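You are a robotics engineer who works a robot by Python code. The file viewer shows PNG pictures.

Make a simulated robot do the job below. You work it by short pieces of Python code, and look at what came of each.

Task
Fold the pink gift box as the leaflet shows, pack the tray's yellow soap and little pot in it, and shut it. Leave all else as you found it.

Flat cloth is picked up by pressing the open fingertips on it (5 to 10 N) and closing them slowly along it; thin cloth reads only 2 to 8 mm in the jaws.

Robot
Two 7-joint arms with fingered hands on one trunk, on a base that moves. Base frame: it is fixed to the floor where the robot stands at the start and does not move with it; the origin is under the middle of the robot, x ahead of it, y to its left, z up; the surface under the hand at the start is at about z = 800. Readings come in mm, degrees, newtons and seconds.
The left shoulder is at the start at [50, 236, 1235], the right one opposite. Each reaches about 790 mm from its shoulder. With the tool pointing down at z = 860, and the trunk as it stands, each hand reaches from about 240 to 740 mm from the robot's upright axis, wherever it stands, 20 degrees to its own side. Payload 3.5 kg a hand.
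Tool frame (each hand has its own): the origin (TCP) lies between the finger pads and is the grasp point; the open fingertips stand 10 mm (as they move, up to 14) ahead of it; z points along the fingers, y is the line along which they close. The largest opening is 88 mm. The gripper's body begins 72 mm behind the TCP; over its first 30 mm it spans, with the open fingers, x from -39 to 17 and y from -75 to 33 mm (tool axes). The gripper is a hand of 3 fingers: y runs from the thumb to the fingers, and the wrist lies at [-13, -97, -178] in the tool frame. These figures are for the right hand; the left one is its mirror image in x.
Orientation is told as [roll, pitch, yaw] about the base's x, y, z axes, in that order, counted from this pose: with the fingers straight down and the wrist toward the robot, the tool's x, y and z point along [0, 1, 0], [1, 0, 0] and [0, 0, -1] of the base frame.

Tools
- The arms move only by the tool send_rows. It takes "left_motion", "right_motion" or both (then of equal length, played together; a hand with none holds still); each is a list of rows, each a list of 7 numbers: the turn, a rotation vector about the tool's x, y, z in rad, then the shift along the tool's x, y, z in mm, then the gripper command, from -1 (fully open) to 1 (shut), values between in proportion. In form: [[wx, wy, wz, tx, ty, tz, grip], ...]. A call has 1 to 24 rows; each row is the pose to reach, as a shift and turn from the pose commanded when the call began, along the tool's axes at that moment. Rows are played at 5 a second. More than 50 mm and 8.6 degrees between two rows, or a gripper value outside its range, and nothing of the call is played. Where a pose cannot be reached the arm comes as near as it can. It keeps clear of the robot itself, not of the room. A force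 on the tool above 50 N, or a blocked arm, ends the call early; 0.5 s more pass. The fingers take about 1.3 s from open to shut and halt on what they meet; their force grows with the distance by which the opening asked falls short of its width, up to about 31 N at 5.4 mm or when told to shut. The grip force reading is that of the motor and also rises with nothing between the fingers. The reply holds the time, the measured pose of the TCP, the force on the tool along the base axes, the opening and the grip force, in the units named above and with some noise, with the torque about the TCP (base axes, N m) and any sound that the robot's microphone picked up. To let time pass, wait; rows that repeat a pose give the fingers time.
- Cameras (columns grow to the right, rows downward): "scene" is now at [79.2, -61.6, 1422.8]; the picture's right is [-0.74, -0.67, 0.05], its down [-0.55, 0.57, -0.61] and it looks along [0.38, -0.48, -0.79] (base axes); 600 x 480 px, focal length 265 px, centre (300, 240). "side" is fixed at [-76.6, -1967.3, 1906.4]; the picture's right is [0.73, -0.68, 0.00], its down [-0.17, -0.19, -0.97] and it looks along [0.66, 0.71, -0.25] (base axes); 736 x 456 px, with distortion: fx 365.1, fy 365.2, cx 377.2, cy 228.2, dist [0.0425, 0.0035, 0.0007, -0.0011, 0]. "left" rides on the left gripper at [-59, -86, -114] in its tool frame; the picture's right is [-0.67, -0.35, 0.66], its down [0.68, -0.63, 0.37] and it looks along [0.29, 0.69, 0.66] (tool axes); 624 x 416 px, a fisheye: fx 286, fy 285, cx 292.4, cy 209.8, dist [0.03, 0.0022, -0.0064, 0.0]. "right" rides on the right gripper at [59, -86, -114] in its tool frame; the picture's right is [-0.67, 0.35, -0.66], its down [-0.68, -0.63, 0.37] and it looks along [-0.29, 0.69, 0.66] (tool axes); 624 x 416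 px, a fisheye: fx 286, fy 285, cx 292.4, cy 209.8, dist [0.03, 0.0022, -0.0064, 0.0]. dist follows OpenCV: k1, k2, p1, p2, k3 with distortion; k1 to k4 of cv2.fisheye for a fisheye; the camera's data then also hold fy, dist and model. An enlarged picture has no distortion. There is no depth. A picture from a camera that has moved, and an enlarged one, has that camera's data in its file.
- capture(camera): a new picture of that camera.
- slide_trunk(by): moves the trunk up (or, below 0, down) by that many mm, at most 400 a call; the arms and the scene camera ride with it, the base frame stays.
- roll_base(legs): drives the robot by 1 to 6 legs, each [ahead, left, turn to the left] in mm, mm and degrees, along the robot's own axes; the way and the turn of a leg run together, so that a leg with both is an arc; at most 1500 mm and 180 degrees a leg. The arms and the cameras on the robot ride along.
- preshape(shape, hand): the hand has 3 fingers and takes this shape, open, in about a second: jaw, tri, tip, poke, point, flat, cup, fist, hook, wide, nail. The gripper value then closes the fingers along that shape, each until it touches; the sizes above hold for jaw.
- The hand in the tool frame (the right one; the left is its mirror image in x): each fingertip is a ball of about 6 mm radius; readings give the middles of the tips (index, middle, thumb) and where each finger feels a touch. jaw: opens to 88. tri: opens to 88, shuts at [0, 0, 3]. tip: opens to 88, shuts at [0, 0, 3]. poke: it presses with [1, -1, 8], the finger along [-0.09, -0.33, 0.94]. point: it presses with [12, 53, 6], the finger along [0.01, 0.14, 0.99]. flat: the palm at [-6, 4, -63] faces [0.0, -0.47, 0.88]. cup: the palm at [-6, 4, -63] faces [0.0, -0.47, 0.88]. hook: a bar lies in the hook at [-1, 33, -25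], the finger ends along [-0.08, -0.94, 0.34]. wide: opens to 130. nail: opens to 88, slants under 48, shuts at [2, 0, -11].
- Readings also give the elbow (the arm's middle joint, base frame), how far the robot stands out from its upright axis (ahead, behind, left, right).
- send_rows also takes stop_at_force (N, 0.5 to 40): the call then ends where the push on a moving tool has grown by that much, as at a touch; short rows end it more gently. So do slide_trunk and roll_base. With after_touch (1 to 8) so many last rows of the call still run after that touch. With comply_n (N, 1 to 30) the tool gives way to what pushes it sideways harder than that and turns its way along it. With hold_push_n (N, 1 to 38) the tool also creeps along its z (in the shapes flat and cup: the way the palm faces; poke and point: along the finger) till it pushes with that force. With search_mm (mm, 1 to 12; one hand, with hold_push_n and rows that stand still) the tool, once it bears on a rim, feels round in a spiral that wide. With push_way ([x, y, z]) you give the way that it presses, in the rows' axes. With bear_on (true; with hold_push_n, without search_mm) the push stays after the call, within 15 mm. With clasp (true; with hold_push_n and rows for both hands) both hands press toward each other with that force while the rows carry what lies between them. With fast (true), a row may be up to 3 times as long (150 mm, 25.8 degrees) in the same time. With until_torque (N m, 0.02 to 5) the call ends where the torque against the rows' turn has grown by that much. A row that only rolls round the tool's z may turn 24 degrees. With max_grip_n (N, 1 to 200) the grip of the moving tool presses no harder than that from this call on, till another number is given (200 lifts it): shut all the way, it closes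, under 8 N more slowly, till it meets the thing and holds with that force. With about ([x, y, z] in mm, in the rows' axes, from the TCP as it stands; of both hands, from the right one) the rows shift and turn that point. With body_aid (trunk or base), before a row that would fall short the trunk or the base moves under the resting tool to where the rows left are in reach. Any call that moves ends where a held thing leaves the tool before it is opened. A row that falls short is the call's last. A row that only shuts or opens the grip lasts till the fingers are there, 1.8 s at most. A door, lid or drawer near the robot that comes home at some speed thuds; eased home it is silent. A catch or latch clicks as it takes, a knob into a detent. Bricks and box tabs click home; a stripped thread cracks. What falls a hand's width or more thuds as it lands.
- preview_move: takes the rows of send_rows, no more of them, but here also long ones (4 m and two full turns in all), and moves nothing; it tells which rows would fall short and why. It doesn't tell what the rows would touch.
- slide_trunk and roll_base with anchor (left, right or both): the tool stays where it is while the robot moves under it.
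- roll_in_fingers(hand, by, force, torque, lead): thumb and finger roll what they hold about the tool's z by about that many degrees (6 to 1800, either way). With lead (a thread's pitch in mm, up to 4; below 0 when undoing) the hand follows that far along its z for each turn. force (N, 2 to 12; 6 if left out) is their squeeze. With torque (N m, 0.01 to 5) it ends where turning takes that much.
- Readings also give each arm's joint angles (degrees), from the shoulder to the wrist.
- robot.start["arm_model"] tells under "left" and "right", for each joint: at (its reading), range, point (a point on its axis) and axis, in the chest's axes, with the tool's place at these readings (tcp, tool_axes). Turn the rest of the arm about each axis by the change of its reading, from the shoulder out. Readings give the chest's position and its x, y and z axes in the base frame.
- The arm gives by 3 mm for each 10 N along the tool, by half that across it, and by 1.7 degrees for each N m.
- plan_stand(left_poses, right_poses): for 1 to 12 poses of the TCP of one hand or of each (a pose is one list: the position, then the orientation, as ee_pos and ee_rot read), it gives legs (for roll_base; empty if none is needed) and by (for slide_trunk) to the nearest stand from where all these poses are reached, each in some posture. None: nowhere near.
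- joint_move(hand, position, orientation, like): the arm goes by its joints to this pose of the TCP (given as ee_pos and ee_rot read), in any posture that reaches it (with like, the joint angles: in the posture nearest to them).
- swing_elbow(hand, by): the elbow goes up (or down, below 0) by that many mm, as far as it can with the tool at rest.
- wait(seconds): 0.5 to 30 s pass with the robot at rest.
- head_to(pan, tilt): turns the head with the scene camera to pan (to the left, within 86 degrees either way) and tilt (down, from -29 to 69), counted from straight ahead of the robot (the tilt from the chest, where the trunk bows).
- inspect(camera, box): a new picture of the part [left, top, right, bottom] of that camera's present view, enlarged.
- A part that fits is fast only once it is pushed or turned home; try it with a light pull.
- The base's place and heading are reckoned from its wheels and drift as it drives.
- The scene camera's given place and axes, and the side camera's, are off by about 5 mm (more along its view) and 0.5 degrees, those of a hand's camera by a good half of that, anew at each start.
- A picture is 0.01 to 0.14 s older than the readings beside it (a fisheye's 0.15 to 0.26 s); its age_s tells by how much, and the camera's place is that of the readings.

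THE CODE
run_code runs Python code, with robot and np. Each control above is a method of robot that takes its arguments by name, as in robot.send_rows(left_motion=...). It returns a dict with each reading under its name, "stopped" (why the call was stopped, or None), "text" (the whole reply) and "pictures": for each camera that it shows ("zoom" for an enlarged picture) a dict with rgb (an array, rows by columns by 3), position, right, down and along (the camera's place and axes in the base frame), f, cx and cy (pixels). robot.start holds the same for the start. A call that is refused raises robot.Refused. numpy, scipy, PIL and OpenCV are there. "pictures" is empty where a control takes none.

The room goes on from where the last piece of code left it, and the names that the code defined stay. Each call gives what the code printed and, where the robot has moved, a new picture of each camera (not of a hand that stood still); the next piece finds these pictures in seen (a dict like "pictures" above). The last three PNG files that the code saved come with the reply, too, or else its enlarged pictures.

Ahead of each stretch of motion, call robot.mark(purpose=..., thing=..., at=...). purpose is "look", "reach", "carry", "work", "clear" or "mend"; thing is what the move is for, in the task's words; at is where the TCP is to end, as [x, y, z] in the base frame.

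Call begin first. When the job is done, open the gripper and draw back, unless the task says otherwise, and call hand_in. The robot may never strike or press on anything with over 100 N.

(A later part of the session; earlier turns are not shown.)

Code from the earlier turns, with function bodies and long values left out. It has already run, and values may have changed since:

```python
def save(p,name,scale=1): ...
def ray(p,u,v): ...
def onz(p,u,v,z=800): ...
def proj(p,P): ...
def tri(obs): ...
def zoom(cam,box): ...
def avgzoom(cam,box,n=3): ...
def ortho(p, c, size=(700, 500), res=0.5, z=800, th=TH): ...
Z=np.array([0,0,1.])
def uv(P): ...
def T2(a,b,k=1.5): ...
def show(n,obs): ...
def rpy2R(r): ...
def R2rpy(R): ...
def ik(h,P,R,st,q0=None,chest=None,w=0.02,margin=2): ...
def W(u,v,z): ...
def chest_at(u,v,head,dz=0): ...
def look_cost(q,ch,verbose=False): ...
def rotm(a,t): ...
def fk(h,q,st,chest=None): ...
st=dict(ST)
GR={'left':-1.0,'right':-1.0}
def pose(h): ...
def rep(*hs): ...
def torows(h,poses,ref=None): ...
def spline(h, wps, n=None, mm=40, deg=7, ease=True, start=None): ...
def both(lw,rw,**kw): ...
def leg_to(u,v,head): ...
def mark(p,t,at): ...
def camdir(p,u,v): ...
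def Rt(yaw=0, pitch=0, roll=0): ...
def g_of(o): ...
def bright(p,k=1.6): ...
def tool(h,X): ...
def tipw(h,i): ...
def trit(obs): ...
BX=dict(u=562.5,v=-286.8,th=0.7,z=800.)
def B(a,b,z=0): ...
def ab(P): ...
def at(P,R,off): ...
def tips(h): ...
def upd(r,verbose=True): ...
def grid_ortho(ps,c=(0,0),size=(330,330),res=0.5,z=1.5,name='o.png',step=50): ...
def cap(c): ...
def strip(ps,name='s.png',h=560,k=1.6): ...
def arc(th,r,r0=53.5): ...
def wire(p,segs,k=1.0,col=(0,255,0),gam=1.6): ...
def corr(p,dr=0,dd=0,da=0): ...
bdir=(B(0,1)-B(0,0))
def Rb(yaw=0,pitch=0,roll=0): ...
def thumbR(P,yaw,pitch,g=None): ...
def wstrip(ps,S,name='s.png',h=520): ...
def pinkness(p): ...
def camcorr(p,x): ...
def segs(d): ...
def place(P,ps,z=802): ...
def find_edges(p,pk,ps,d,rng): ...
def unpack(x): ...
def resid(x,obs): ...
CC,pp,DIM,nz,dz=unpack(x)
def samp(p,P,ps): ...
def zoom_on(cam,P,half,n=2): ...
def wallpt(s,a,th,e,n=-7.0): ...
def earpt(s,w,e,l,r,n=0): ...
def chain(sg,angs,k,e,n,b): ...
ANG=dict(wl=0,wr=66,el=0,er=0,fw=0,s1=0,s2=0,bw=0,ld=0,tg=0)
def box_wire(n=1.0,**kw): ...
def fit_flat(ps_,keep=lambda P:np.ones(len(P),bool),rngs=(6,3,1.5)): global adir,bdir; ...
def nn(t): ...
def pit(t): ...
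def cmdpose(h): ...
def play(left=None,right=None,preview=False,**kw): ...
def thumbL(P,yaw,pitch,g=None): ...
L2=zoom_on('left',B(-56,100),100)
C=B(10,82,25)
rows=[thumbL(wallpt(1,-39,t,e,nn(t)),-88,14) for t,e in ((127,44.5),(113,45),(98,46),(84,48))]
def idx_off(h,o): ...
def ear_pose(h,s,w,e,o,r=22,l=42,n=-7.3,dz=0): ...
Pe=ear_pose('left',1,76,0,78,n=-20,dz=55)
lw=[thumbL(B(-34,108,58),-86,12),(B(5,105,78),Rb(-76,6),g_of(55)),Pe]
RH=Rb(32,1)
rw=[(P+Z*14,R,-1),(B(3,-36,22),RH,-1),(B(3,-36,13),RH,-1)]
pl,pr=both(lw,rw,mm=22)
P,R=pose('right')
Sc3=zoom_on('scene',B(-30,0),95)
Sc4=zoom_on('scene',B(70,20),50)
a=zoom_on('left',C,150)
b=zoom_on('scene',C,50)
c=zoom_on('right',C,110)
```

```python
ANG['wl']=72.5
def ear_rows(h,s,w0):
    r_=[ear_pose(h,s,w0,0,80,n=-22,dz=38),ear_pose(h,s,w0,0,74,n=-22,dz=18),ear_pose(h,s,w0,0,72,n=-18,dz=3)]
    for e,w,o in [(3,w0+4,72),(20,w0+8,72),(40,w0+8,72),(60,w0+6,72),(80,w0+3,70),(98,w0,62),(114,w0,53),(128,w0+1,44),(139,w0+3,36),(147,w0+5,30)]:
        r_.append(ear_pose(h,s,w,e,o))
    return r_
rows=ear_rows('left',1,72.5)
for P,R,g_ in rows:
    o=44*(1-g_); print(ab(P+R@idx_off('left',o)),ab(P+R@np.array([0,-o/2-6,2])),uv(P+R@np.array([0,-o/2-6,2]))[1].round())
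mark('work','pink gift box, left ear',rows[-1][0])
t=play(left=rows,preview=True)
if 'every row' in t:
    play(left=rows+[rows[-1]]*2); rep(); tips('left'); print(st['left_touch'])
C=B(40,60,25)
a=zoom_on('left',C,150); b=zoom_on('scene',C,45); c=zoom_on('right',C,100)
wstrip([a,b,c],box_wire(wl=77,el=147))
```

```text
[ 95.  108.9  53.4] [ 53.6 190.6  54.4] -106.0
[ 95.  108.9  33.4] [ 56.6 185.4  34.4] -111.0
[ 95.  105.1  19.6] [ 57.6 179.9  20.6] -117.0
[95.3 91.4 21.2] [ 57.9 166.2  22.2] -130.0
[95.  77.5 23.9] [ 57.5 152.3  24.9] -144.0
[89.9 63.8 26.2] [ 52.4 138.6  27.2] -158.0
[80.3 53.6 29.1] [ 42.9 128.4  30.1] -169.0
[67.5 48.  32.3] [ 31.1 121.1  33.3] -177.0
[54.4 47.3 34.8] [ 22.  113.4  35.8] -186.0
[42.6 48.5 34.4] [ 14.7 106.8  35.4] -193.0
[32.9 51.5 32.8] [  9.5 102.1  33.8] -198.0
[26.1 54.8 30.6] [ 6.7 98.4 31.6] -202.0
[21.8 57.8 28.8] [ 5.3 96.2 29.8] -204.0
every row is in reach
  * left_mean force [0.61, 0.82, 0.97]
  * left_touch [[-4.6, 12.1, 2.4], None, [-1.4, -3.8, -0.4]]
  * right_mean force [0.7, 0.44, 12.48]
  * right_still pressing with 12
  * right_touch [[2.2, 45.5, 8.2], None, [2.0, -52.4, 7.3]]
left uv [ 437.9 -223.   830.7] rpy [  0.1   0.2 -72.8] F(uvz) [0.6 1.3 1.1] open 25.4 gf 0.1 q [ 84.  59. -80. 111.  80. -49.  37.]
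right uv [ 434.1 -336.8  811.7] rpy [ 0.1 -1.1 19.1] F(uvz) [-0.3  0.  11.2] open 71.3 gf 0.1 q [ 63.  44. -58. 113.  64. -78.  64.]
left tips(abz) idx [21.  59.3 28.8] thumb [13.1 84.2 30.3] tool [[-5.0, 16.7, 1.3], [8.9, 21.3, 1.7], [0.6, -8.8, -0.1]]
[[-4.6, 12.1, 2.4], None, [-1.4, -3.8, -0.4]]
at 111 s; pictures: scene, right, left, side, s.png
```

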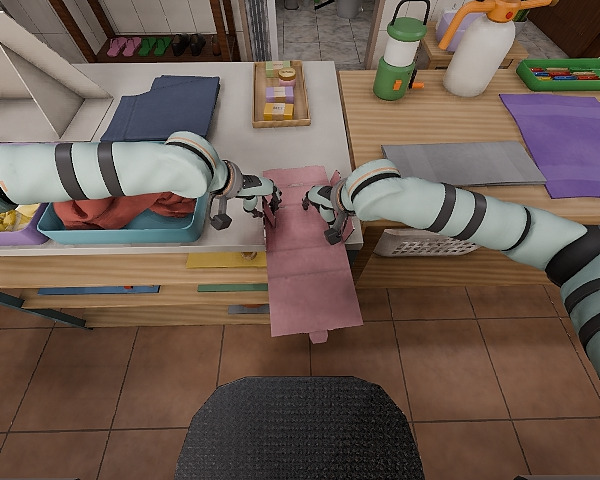

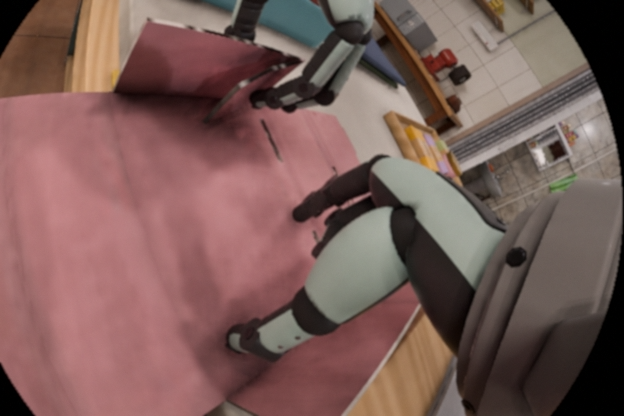

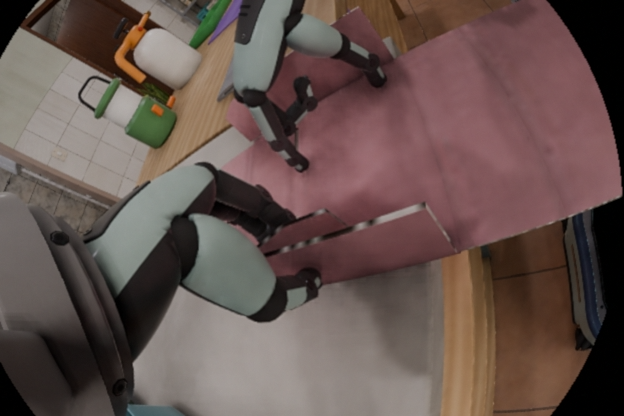

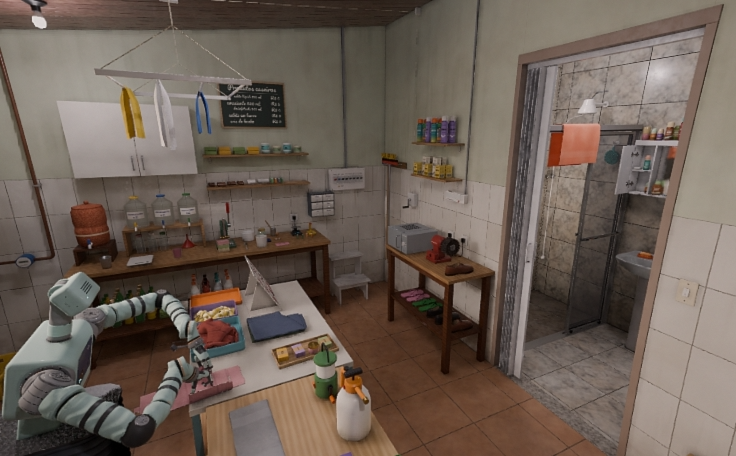

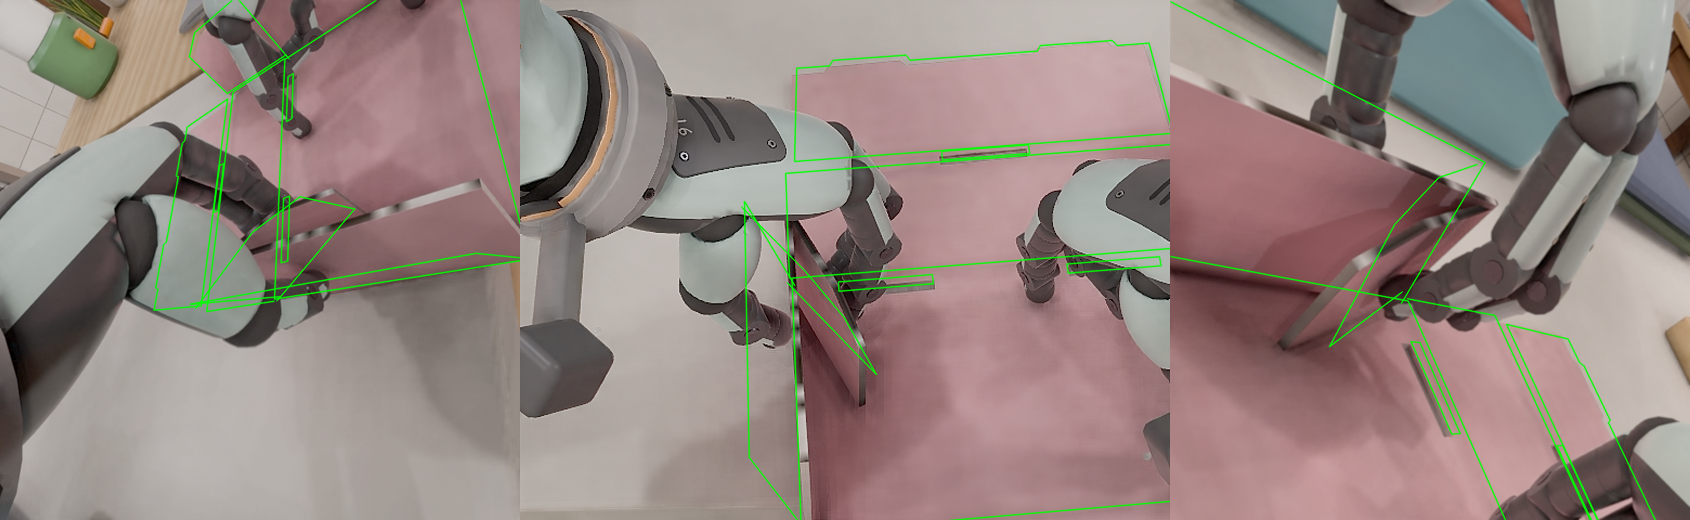

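```python
rows=[ear_pose('left',1,77,142,44),ear_pose('left',1,75,130,58,dz=3),ear_pose('left',1,73,114,70,dz=10),ear_pose('left',1,73,98,78,dz=22),ear_pose('left',1,73,86,84,dz=38,n=-9),ear_pose('left',1,73,84,88,dz=50,n=-9)]
mark('clear','pink gift box, left ear',rows[-1][0])
play(left=rows); rep(); tips('left')
Sc3=zoom_on('scene',B(-30,0),95); Sc4=zoom_on('scene',B(70,20),50)
fit_flat([Sc3,Sc4],lambda P:(abs(P[:,1])<83)&(P[:,0]>-120))
a=zoom_on('left',C,150); b=zoom_on('scene',C,45); c=zoom_on('right',C,100)
wstrip([a,b,c],box_wire(wl=72.5,el=85))
```

```text
* right_still pressing with 12
  * right_touch [[3.3, 44.5, 9.0], None, [-1.1, -51.5, 6.9]]
left uv [ 465.1 -201.8  887.5] rpy [  0.1   0.1 -72.8] F(uvz) [ 0.6 -0.2 -0.2] open 81.2 gf 0.1 q [ 90.  63. -79. 108.  96. -51.  26.]
right uv [ 434.  -336.6  811.6] rpy [ 0.1 -1.2 19.4] F(uvz) [ 0.1  1.4 11.6] open 71.1 gf 0.1 q [ 63.  44. -58. 113.  64. -78.  64.]
left tips(abz) idx [65.9 49.9 85.8] thumb [ 21.5 138.9  86.6] tool [[-5.2, 49.3, 1.1], [9.7, 49.0, 3.4], [0.8, -50.0, 0.5]]
fit [ 425.3 -302.1    5.9] [34, 38] 0.15
at 114 s; pictures: scene, left, side, s.png
```

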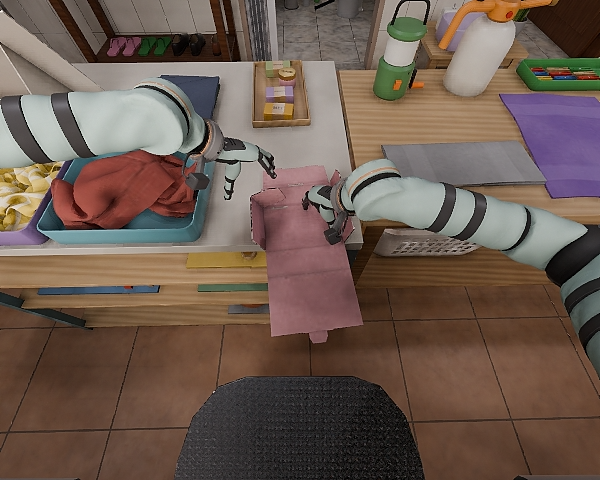

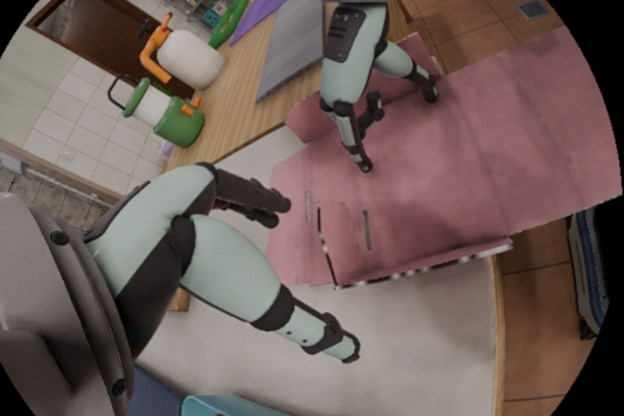

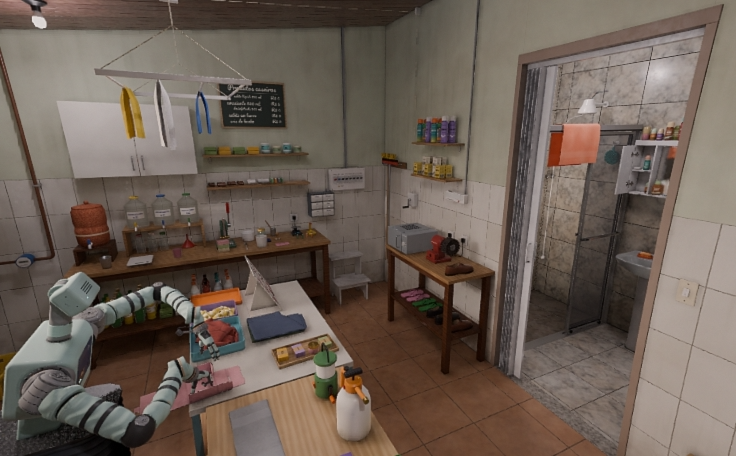

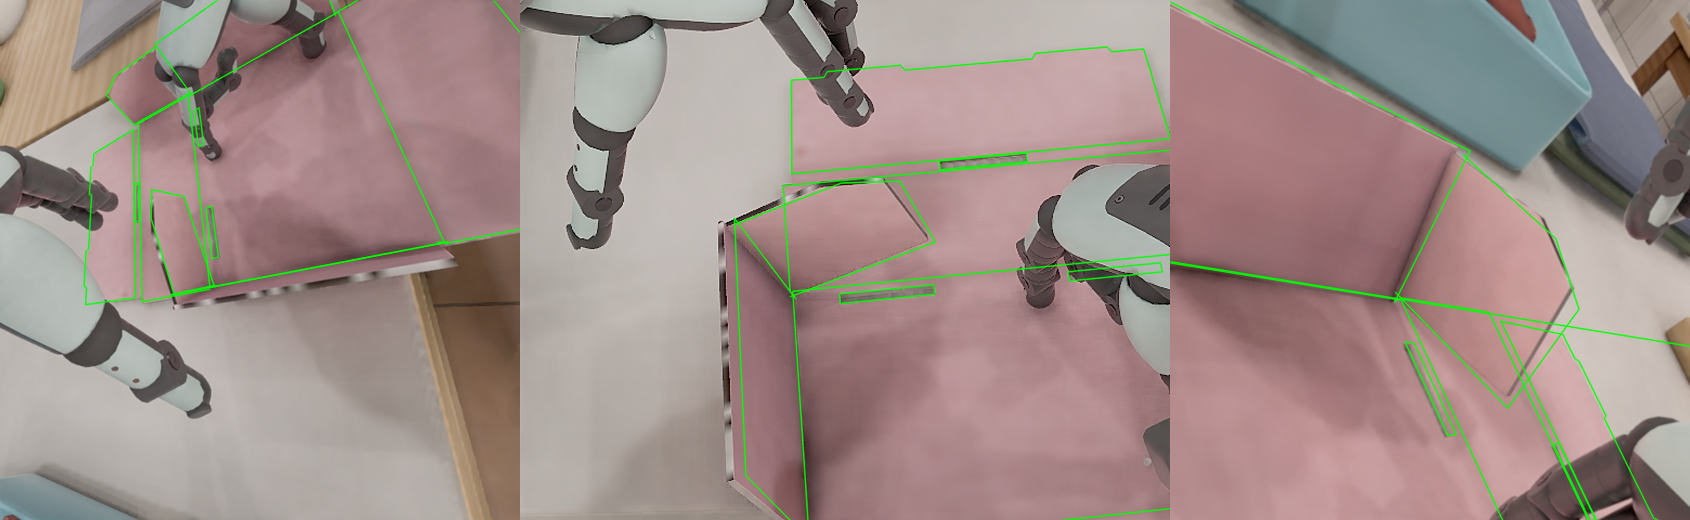

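```python
ANG.update(wl=69,el=85)
a=zoom_on('scene',B(0,-90,40),40); b=zoom_on('left',B(20,-90,30),75); c=zoom_on('scene',B(20,80,40),40)
wstrip([a,b,c],box_wire(n=0),h=540)
```

```text
at 117 s; pictures: s.png
```

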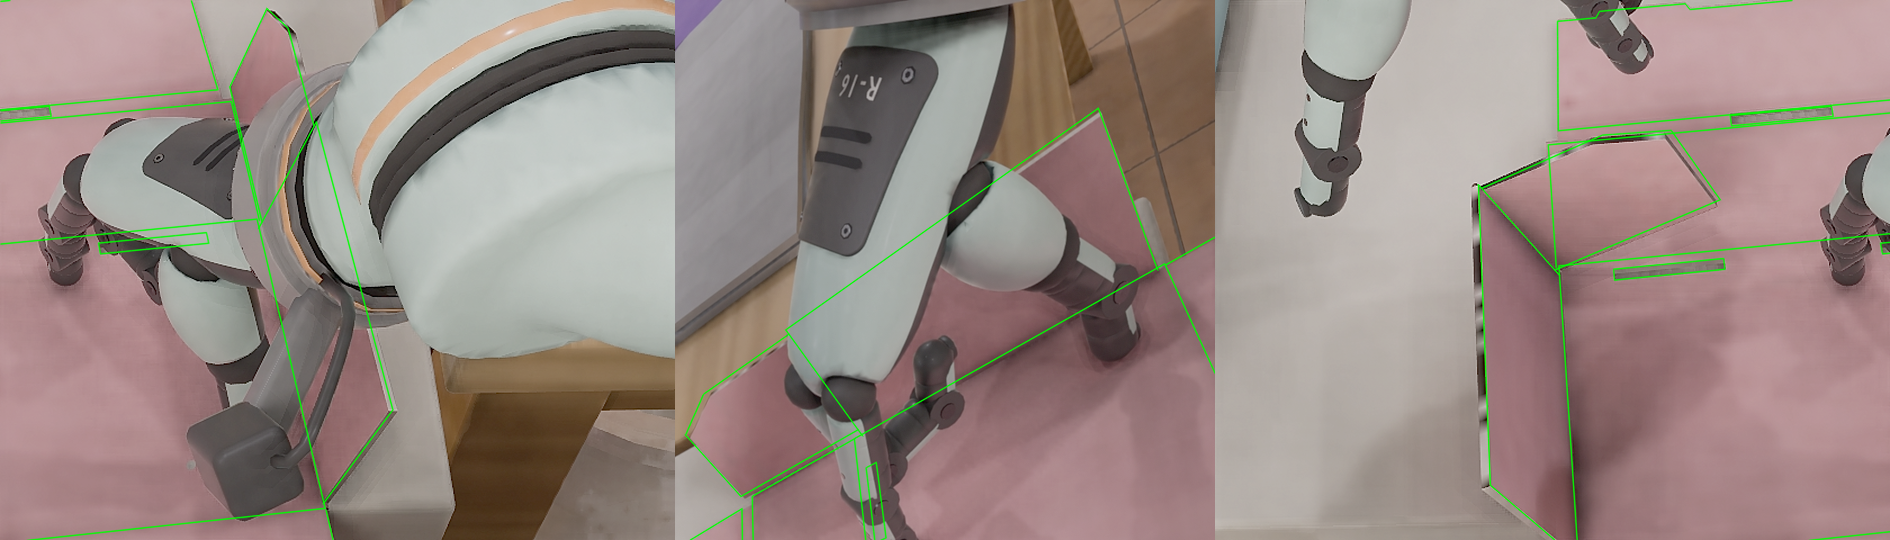

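```python
ANG.update(wl=67.5,wr=77)
P,R=pose('right')
Pe=ear_pose('right',-1,77,0,78,n=-22,dz=55)
rw=[(P+Z*35,R,-1),(B(8,-48,80),Rb(36),-1),(B(45,-105,82),Rb(50),-1),(Pe[0],Pe[1],-1)]
pr=spline('right',rw,mm=28)
RL=Rb(-45,0)
lw=[(B(20,60,84),Rb(-52),-1),(B(4,31,66),RL,-1),(B(3,30,16),RL,-1)]
pl=[(*pose('left'),-1)]*4+spline('left',lw,mm=24)
n=max(len(pl),len(pr)); print(len(pl),len(pr))
for i in range(n):
    l_,r_=pl[min(i,len(pl)-1)],pr[min(i,len(pr)-1)]; print(ab(l_[0]+l_[1]@np.array([0,50,2])),ab(l_[0]+l_[1]@np.array([0,-50,2])),'|',ab(r_[0]+r_[1]@np.array([0,50,2])),ab(r_[0]+r_[1]@np.array([0,-50,2])))
t=play(left=pl,right=pr,preview=True)
```

```text
11 8
[74.  51.7 84.9] [ 26.  139.4  85.1] | [48.1 -9.6 30.5] [-37.7 -60.9  28.4]
[74.  51.7 84.9] [ 26.  139.4  85.1] | [47.8 -9.7 54.3] [-37.  -62.8  52.7]
[74.  51.7 84.9] [ 26.  139.4  85.1] | [ 48.4 -17.9  77.8] [-32.8 -76.3  77.7]
[74.  51.7 84.9] [ 26.  139.4  85.1] | [ 55.1 -33.1  79.3] [-20.  -99.1  79.3]
[64.8 40.9 84.5] [ 12.  125.8  84.7] | [ 69.7 -55.3  79.9] [   1.5 -128.3   79.9]
[55.5 28.2 83.2] [ -2.9 109.4  83.2] | [ 82.1 -74.7  79.6] [  20.6 -153.5   79.6]
[46.7 12.9 79.6] [-17.2  89.8  79.6] | [ 92.8 -91.3  77. ] [  37.3 -174.5   77. ]
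[39.5 -3.4 68. ] [-29.7  68.7  68. ] | [ 102.1 -105.4   73.5] [  52.1 -192.    73.5]
[38.8 -4.9 52.7] [-31.9  65.8  52.7] | [ 102.1 -105.4   73.5] [  52.1 -192.    73.5]
[38.5 -5.3 33.5] [-32.3  65.5  33.5] | [ 102.1 -105.4   73.5] [  52.1 -192.    73.5]
[38.4 -5.4 14. ] [-32.4  65.4  14. ] | [ 102.1 -105.4   73.5] [  52.1 -192.    73.5]
every row is in reach
at 119 s; pictures: scene, side
```

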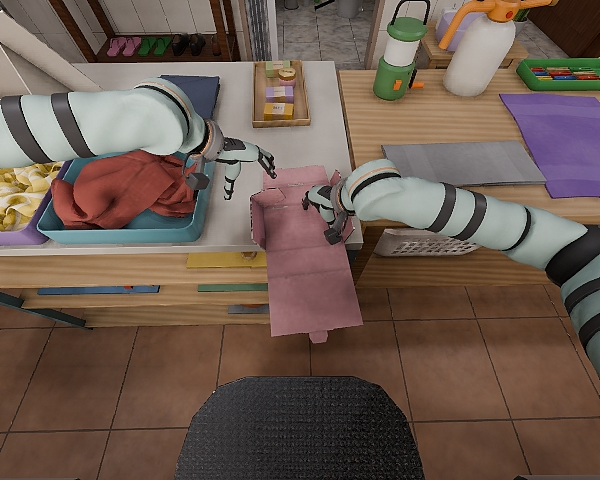

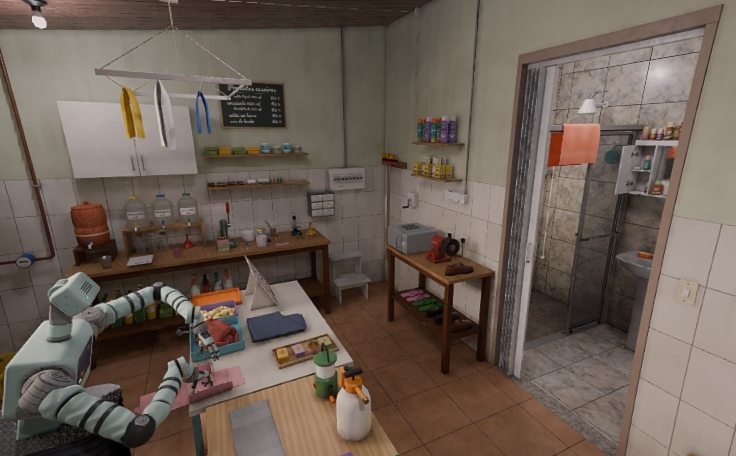

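```python
mark('reach','pink gift box, right ear',Pe[0])
play(left=pl,right=pr)
P,R=pose('left')
play(left=[(P-Z*d,R,-1) for d in (4,6,7,7)],hold_push_n=13,bear_on=True)
upd(robot.preshape(shape='jaw',hand='right')); GR['right']=-1
rep(); tips('left'); tips('right')
Sc3=zoom_on('scene',B(-30,0),95); Sc4=zoom_on('scene',B(70,-20),50)
fit_flat([Sc3,Sc4],lambda P:(abs(P[:,1])<83)&(P[:,0]>-120))
RR=Rb(60)
def idxR(a,b,z,o): return (at(B(a,b,z),RR,idx_off('right',o)),RR,g_of(o))
rows=[ear_pose('right',-1,77,0,80,n=-22,dz=38),ear_pose('right',-1,77,0,74,n=-22,dz=18),ear_pose('right',-1,77,0,68,n=-18,dz=4)]
rows+=[idxR(*x) for x in [(95,-91,24,62),(95,-77,26,54),(91,-65,27,46),(83,-58,28,39),(72,-58,28,35),(59,-59,28,34),(45,-60,28,34),(31,-60,28,34),(20,-60,28,34),(14,-60,28,34)]]
for P,R,g_ in rows:
    o=44*(1-g_); print(ab(P+R@idx_off('right',o)),ab(P+R@np.array([0,-o/2-6,2])))
mark('work','pink gift box, right ear',rows[-1][0])
t=play(right=rows,preview=True)
if 'every row' in t:
    play(right=rows+[rows[-1]]*2); rep(); tips('right')
C=B(40,-60,25)
a=zoom_on('right',C,150); b=zoom_on('scene',C,45); c=zoom_on('left',C,100)
wstrip([a,b,c],box_wire(n=0,wr=82,er=152))
```

```text
* left_still pressing with 13
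  * left_touch [None, [8.1, 51.3, 9.0], [0.3, -51.5, 5.7]]
  * left_still pressing with 13
  * left_touch [None, [8.1, 52.2, 8.9], [-0.8, -50.6, 6.9]]
left uv [ 425.  -271.1  810.6] rpy [  0.1  -1.5 -56.8] F(uvz) [-3.5  3.  16. ] open 87.7 gf 0.0 q [ 84.  49. -83. 114.  60. -62.  77.]
right uv [ 515.4 -442.9  872.4] rpy [ 0.   0.7 48.3] F(uvz) [ 0.1 -0.6  0.7] open 84.1 gf 0.1 q [ 69.  52. -46.  87. 111. -77.  -4.]
left tips(abz) idx [33.9 -7.9 10.3] thumb [-32.4  66.8   7.4] tool [[-5.2, 49.3, 1.1], [9.3, 48.0, 3.1], [0.2, -50.5, 1.4]]
right tips(abz) idx [  96.3 -103.6   68.6] thumb [  49.4 -192.7   71.2] tool [[4.8, 50.3, 2.7], [-9.7, 46.2, 3.0], [0.4, -50.3, 1.3]]
fit [ 423.7 -303.5    5.5] [35, 37] 0.16
[  95.  -107.7   55.5] [  53.6 -189.4   56.5]
[  95.  -107.7   35.5] [  56.6 -184.2   36.5]
[  95.  -103.8   22.4] [  59.6 -175.1   23.4]
[ 95. -91.  24.] [  62.6 -157.2   25. ]
[ 95. -77.  26.] [  66.6 -136.2   27. ]
[ 91. -65.  27.] [  66.6 -117.3   28. ]
[ 83. -58.  28.] [  62.1 -104.2   29. ]
[ 72. -58.  28.] [  53.1 -100.8   29. ]
[ 59. -59.  28.] [  40.6 -100.9   29. ]
[ 45. -60.  28.] [  26.6 -101.9   29. ]
[ 31. -60.  28.] [  12.6 -101.9   29. ]
[ 20. -60.  28.] [   1.6 -101.9   29. ]
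[ 14. -60.  28.] [  -4.4 -101.9   29. ]
every row is in reach
  * left_mean force [1.14, -1.25, 6.9]
  * left_still pressing with 13
  * left_touch [[-5.2, 48.9, 6.9], [8.5, 58.0, 5.9], [-0.5, -52.2, 6.2]]
  * right_mean force [-0.22, -0.55, 0.14]
  * right_touch [[10.4, 39.1, -20.2], None, None]
left uv [ 426.7 -273.1  808.9] rpy [ -0.1  -0.9 -56.8] F(uvz) [ 2.6 -2.9 10. ] open 88.2 gf 0.0 q [ 84.  48. -84. 113.  61. -62.  77.]
right uv [ 438.4 -384.7  833.9] rpy [ 0.   0.1 48. ] F(uvz) [ 0.2 -0.2  0.5] open 36.0 gf 0.0 q [ 62.  52. -50. 106.  94. -70.  13.]
right tips(abz) idx [ 13.2 -59.9  30.9] thumb [  -4.2 -103.3   31.8] tool [[5.8, 22.5, 2.5], [-9.9, 23.6, 2.9], [-0.9, -23.8, 1.6]]
at 127 s; pictures: scene, right, left, side, s.png
```

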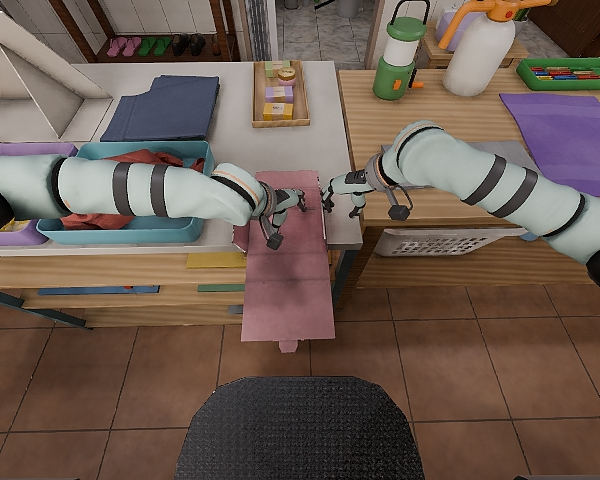

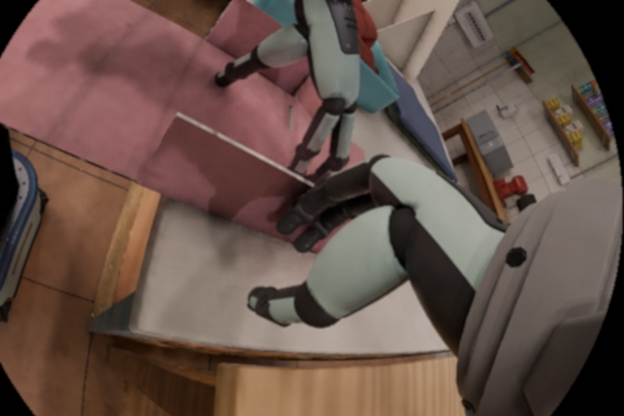

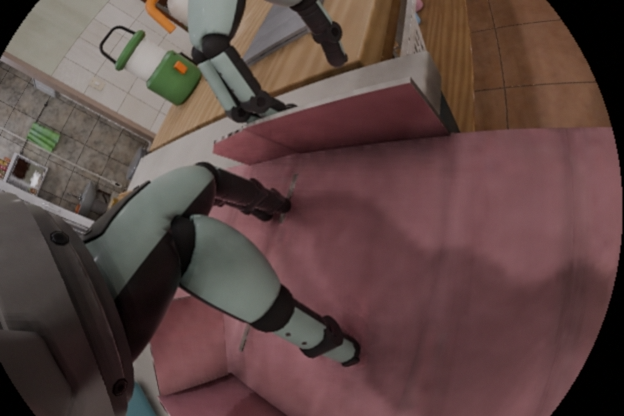

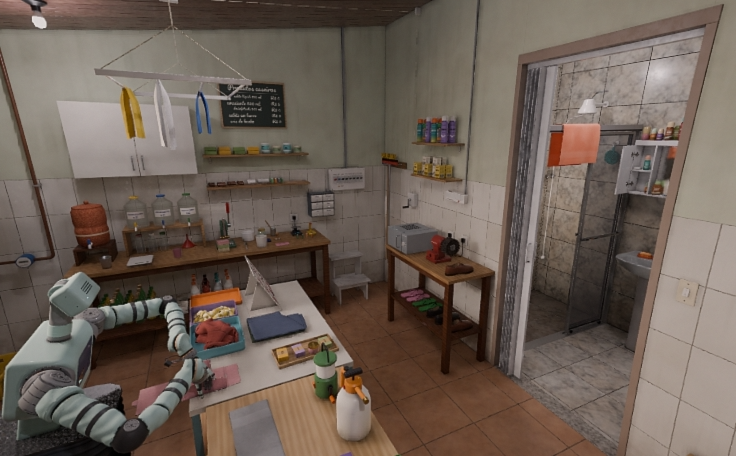

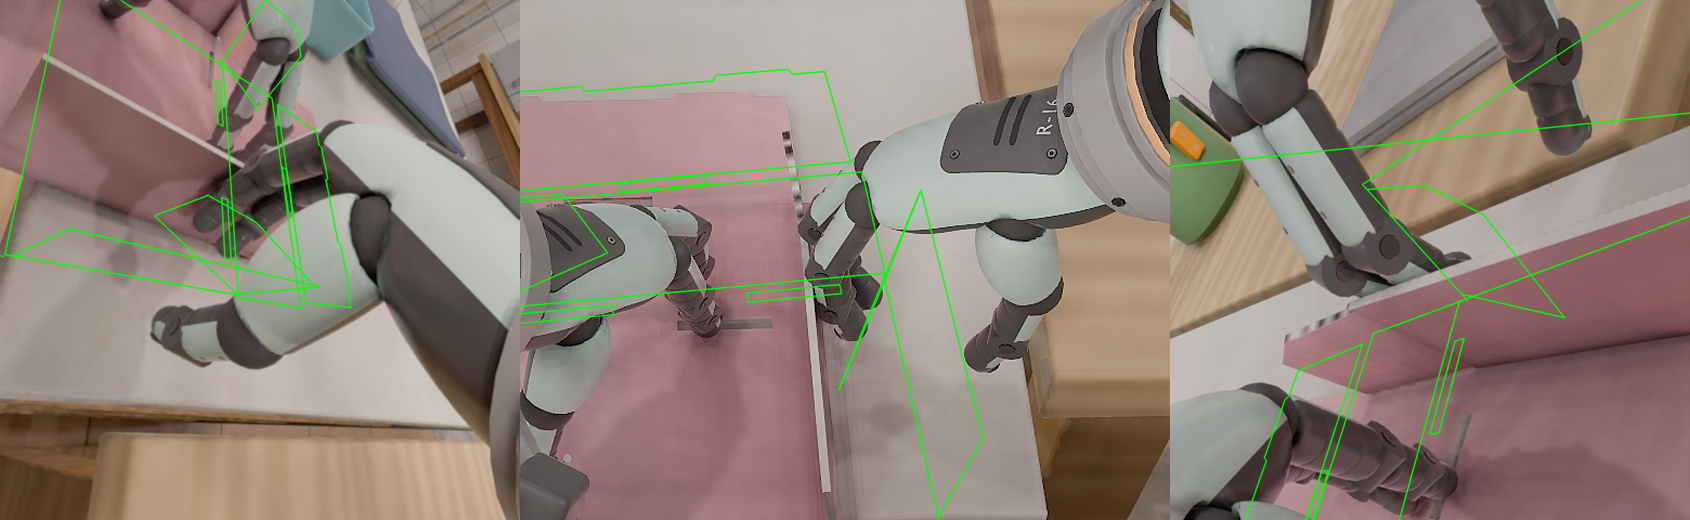

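```python
Sc3=zoom_on('scene',B(-30,20),105); Sc4=zoom_on('scene',B(60,20),60)
save(Sc3,'a.png',2)
k=Sc3
print(uv(onz(camcorr(seen['scene'],CC['scene']),241.5,341,802.5)),uv(onz(camcorr(seen['scene'],CC['scene']),334.5,339,802.5)),uv(onz(camcorr(seen['scene'],CC['scene']),318,171,802.5)))
p1=uv(onz(camcorr(seen['scene'],CC['scene']),288,340,802.5)); p2=uv(onz(camcorr(seen['scene'],CC['scene']),287,171.5,802.5))
th=np.degrees(np.arctan2(p2[1]-p1[1],p2[0]-p1[0])); BX.update(th=th,u=p2[0]-168*np.cos(np.radians(th)),v=p2[1]-168*np.sin(np.radians(th))); print(BX)
fit_flat([Sc3,Sc4],lambda P:(abs(P[:,1])<83)&(P[:,0]>-120),rngs=(8,4,1.5)); tips('left'); tips('right')
C=B(40,-70,25)
a=zoom_on('right',C,120); b=zoom_on('scene',C,45); c=zoom_on('left',C,100)
wstrip([a,b,c],box_wire(n=0,wr=105,er=0))
```

```text
[ 188.8 -194.1  802.5] [ 189.1 -354.1  802.5] [ 581.5 -346.3  802.5]
{'u': np.float64(413.2666858220252), 'v': np.float64(-271.75176600238547), 'th': np.float64(0.5537316098635064), 'z': 800.5}
fit [ 413.5 -271.4    0.6] [19, 24] 0.28
left tips(abz) idx [ 47.6 -37.6   8.1] thumb [-25.4  31.3   6.5] tool [[-5.2, 49.3, 1.1], [10.4, 55.0, 0.9], [0.6, -50.9, 1.1]]
right tips(abz) idx [ 28.  -90.8  30.9] thumb [  14.3 -135.5   31.8] tool [[5.8, 22.5, 2.5], [-9.9, 23.6, 2.9], [-0.9, -23.8, 1.6]]
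at 127 s; pictures: a.png, s.png
```

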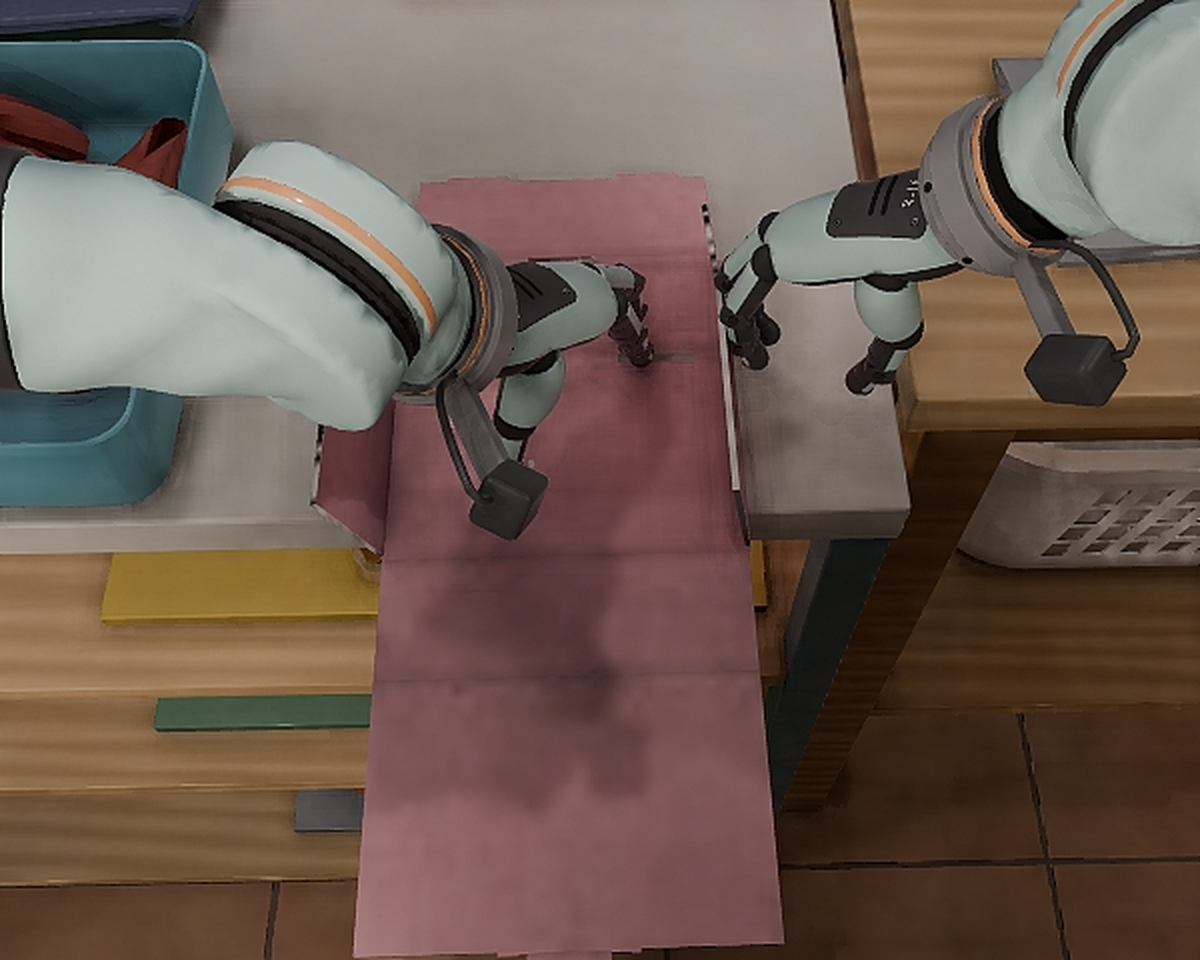

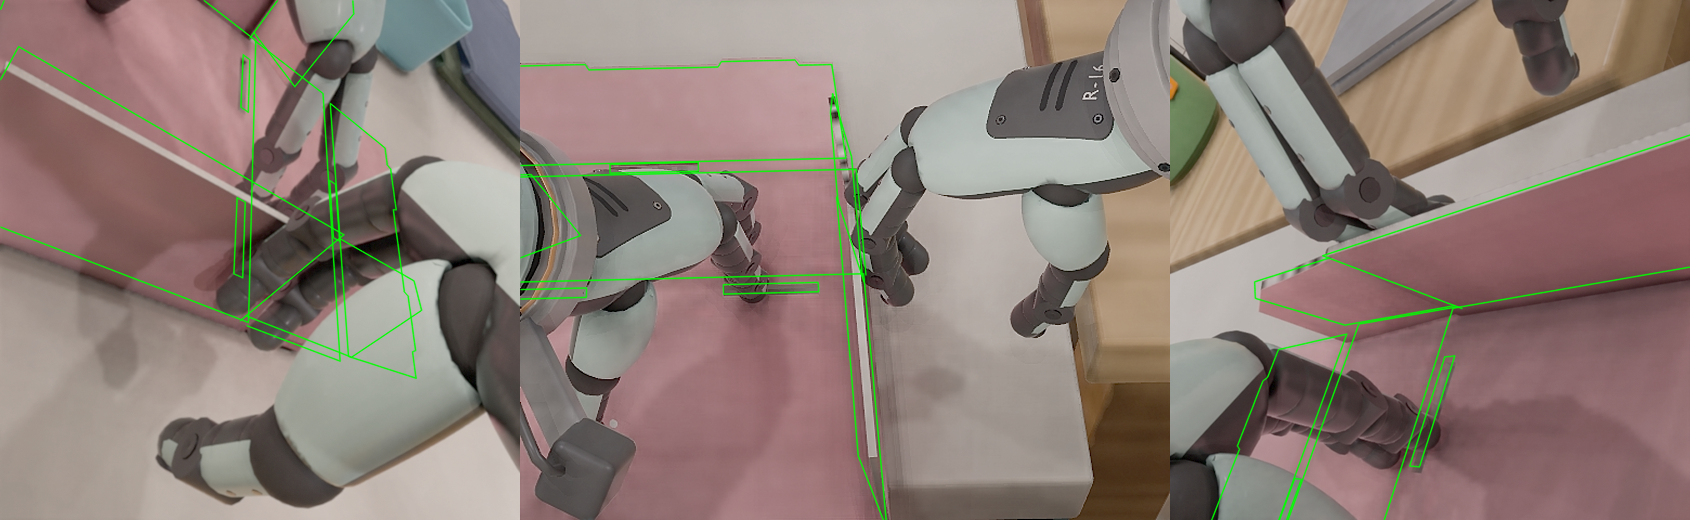

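```python
P,R=pose('right'); P2,R2_=pose('left'); RL=Rb(-45,0)
Ps=ear_pose('right',-1,77,0,86,n=-22,r=17,l=46,dz=3)
rw=[(P-bdir*22,R,g_of(45)),(B(45,-145,28),Rb(62),g_of(70)),Ps]
pr=spline('right',rw,mm=16)
lw=[(P2+Z*12,R2_,-1),(B(9,27,22),RL,-1),(B(9,29,14),RL,-1)]
pl=[(*cmdpose('left'),-1)]*2+spline('left',lw,mm=16)
print(len(pl),len(pr))
for r_ in pr: print(ab(r_[0]+r_[1]@idx_off('right',44*(1-r_[2]))),uv(r_[0]+r_[1]@np.array([0,-22*(1-r_[2])-6,2])))
mark('mend','pink gift box, right ear',Ps[0])
t=play(left=pl,right=pr,preview=True)
play(left=pl,right=pr)
P,R=pose('left')
play(left=[(P-Z*d,R,-1) for d in (3,5,5)],hold_push_n=14,bear_on=True); rep(); tips('left'); tips('right')
Sc3=zoom_on('scene',B(-30,0),95); Sc4=zoom_on('scene',B(70,-20),50)
fit_flat([Sc3,Sc4],lambda P:(abs(P[:,1])<83)&(P[:,0]>-120))
a=zoom_on('right',C,120); b=zoom_on('scene',C,45); c=zoom_on('left',C,100)
wstrip([a,b,c],box_wire(n=0))
```

```text
7 7
[  27.9 -100.2   30.4] [ 426.1 -419.2  831.9]
[  30.9 -107.8   30.4] [ 426.7 -432.   831.9]
[  43.5 -108.8   28.3] [ 432.3 -444.1  829.9]
[  61.3 -107.    24.6] [ 442.5 -453.   826.1]
[  75.1 -107.7   21.4] [ 452.7 -458.2  822.9]
[  87.9 -107.5   18.3] [ 462.1 -461.9  819.8]
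[  99.  -106.6   15.6] [ 470.3 -464.3  817.1]
every row is in reach
  * left_touch [None, [8.9, 51.7, 10.3], None]
  * left_still pressing with 14
  * left_touch [None, [8.8, 51.8, 9.0], None]
left uv [ 421.4 -241.5  811.9] rpy [  0.3  -0.6 -61.7] F(uvz) [-3.9  0.9 15.1] open 86.8 gf 0.1 q [ 83.  55. -83. 116.  63. -56.  66.]
right uv [ 495.4 -419.7  817.8] rpy [ 0.4 -0.2 43.5] F(uvz) [-0.9 -0.8  0.2] open 83.9 gf 0.1 q [ 62.  51. -48.  92.  98. -68.   2.]
left tips(abz) idx [39.5 -8.7 10.8] thumb [-27.   64.7   9.9] tool [[-5.2, 49.3, 1.1], [9.3, 50.2, 3.0], [-0.2, -49.7, 1.0]]
right tips(abz) idx [  98.7 -103.8   15.3] thumb [  55.7 -191.6   14.9] tool [[6.5, 48.6, 2.2], [-9.1, 48.9, 3.2], [0.2, -49.0, 2.2]]
fit [ 412.7 -271.2    0.7] [30, 40] 0.25
at 130 s; pictures: scene, right, left, side, s.png
```

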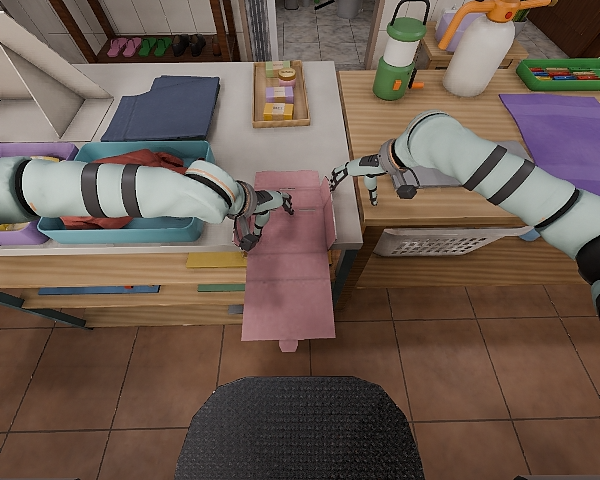

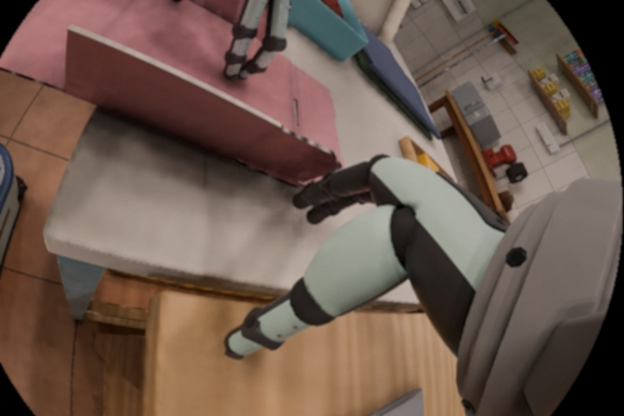

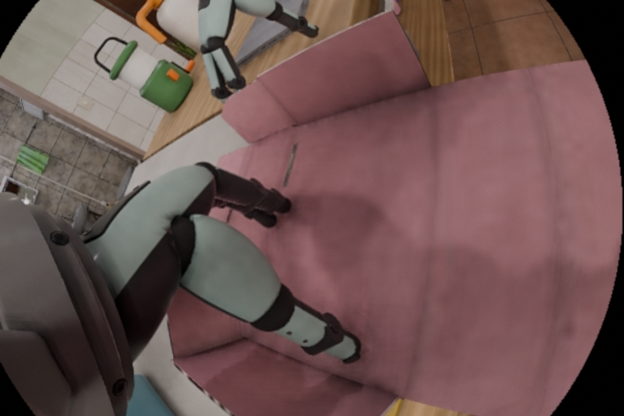

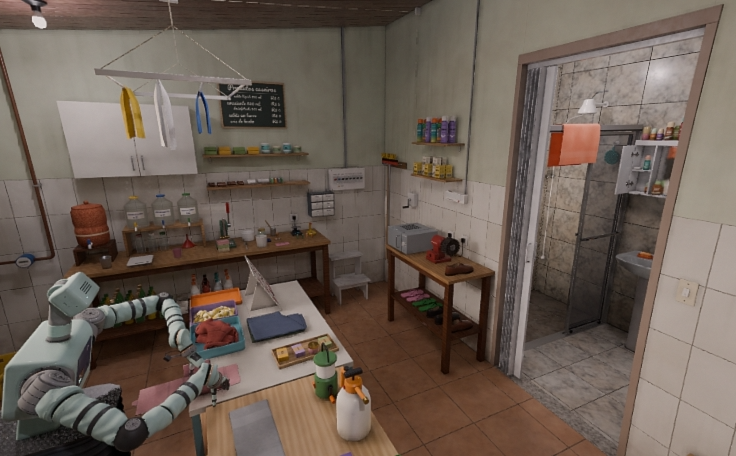

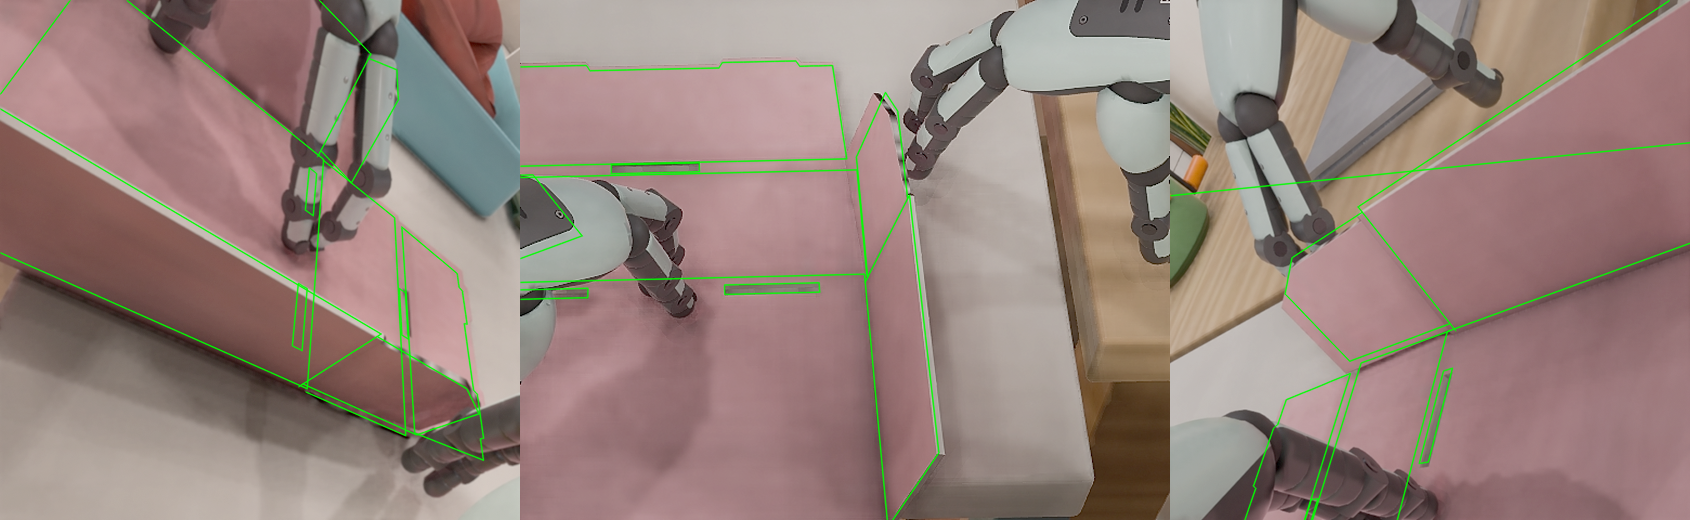

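```python
def ear_pose(h,s,w,e,o,r=22,l=42,n=-7.3,dz=0,pitch=0):
    R=Rb(-60*s,pitch); return (at(earpt(s,w,e,l,r,n)+Z*dz,R,idx_off(h,o)),R,g_of(o))
rows=[ear_pose('right',-1,w,e,o,r=r_,l=l_,pitch=p_) for e,w,o,r_,l_,p_ in [(0,82,86,21,46,4),(12,86,86,21,46,4),(28,86,86,20,46,4),(46,85,86,20,45,3),(64,82,82,19,44,2),(81,79,72,19,43,1)]]
mark('work','pink gift box, right ear',rows[-1][0])
r=play(right=rows,stop_at_force=5); rep(); tips('right')
C=B(45,-60,25)
a=zoom_on('right',C,120); b=zoom_on('scene',C,45); c=zoom_on('left',C,100)
wstrip([a,b,c],box_wire(n=0,wr=79,er=81))
```

```text
* left_still pressing with 14
  * left_touch [None, [7.9, 53.4, 10.9], None]
  * right_touch [[11.7, 38.5, -23.4], None, None]
left uv [ 420.3 -240.4  812.9] rpy [  0.2  -0.6 -61.7] F(uvz) [-3.9  2.1 13.9] open 88.1 gf 0.0 q [ 83.  55. -83. 116.  63. -56.  66.]
right uv [ 463.8 -353.1  829.4] rpy [-0.4 -0.8 43. ] F(uvz) [ 0.  -0.1  0.2] open 71.7 gf 0.1 q [ 65.  46. -52. 101.  88. -69.  19.]
right tips(abz) idx [ 67.8 -41.8  26.8] thumb [  30.2 -116.9   25.4] tool [[5.2, 44.0, 2.7], [-9.4, 41.7, 3.6], [-0.2, -39.8, 2.9]]
at 134 s; pictures: scene, right, side, s.png
```

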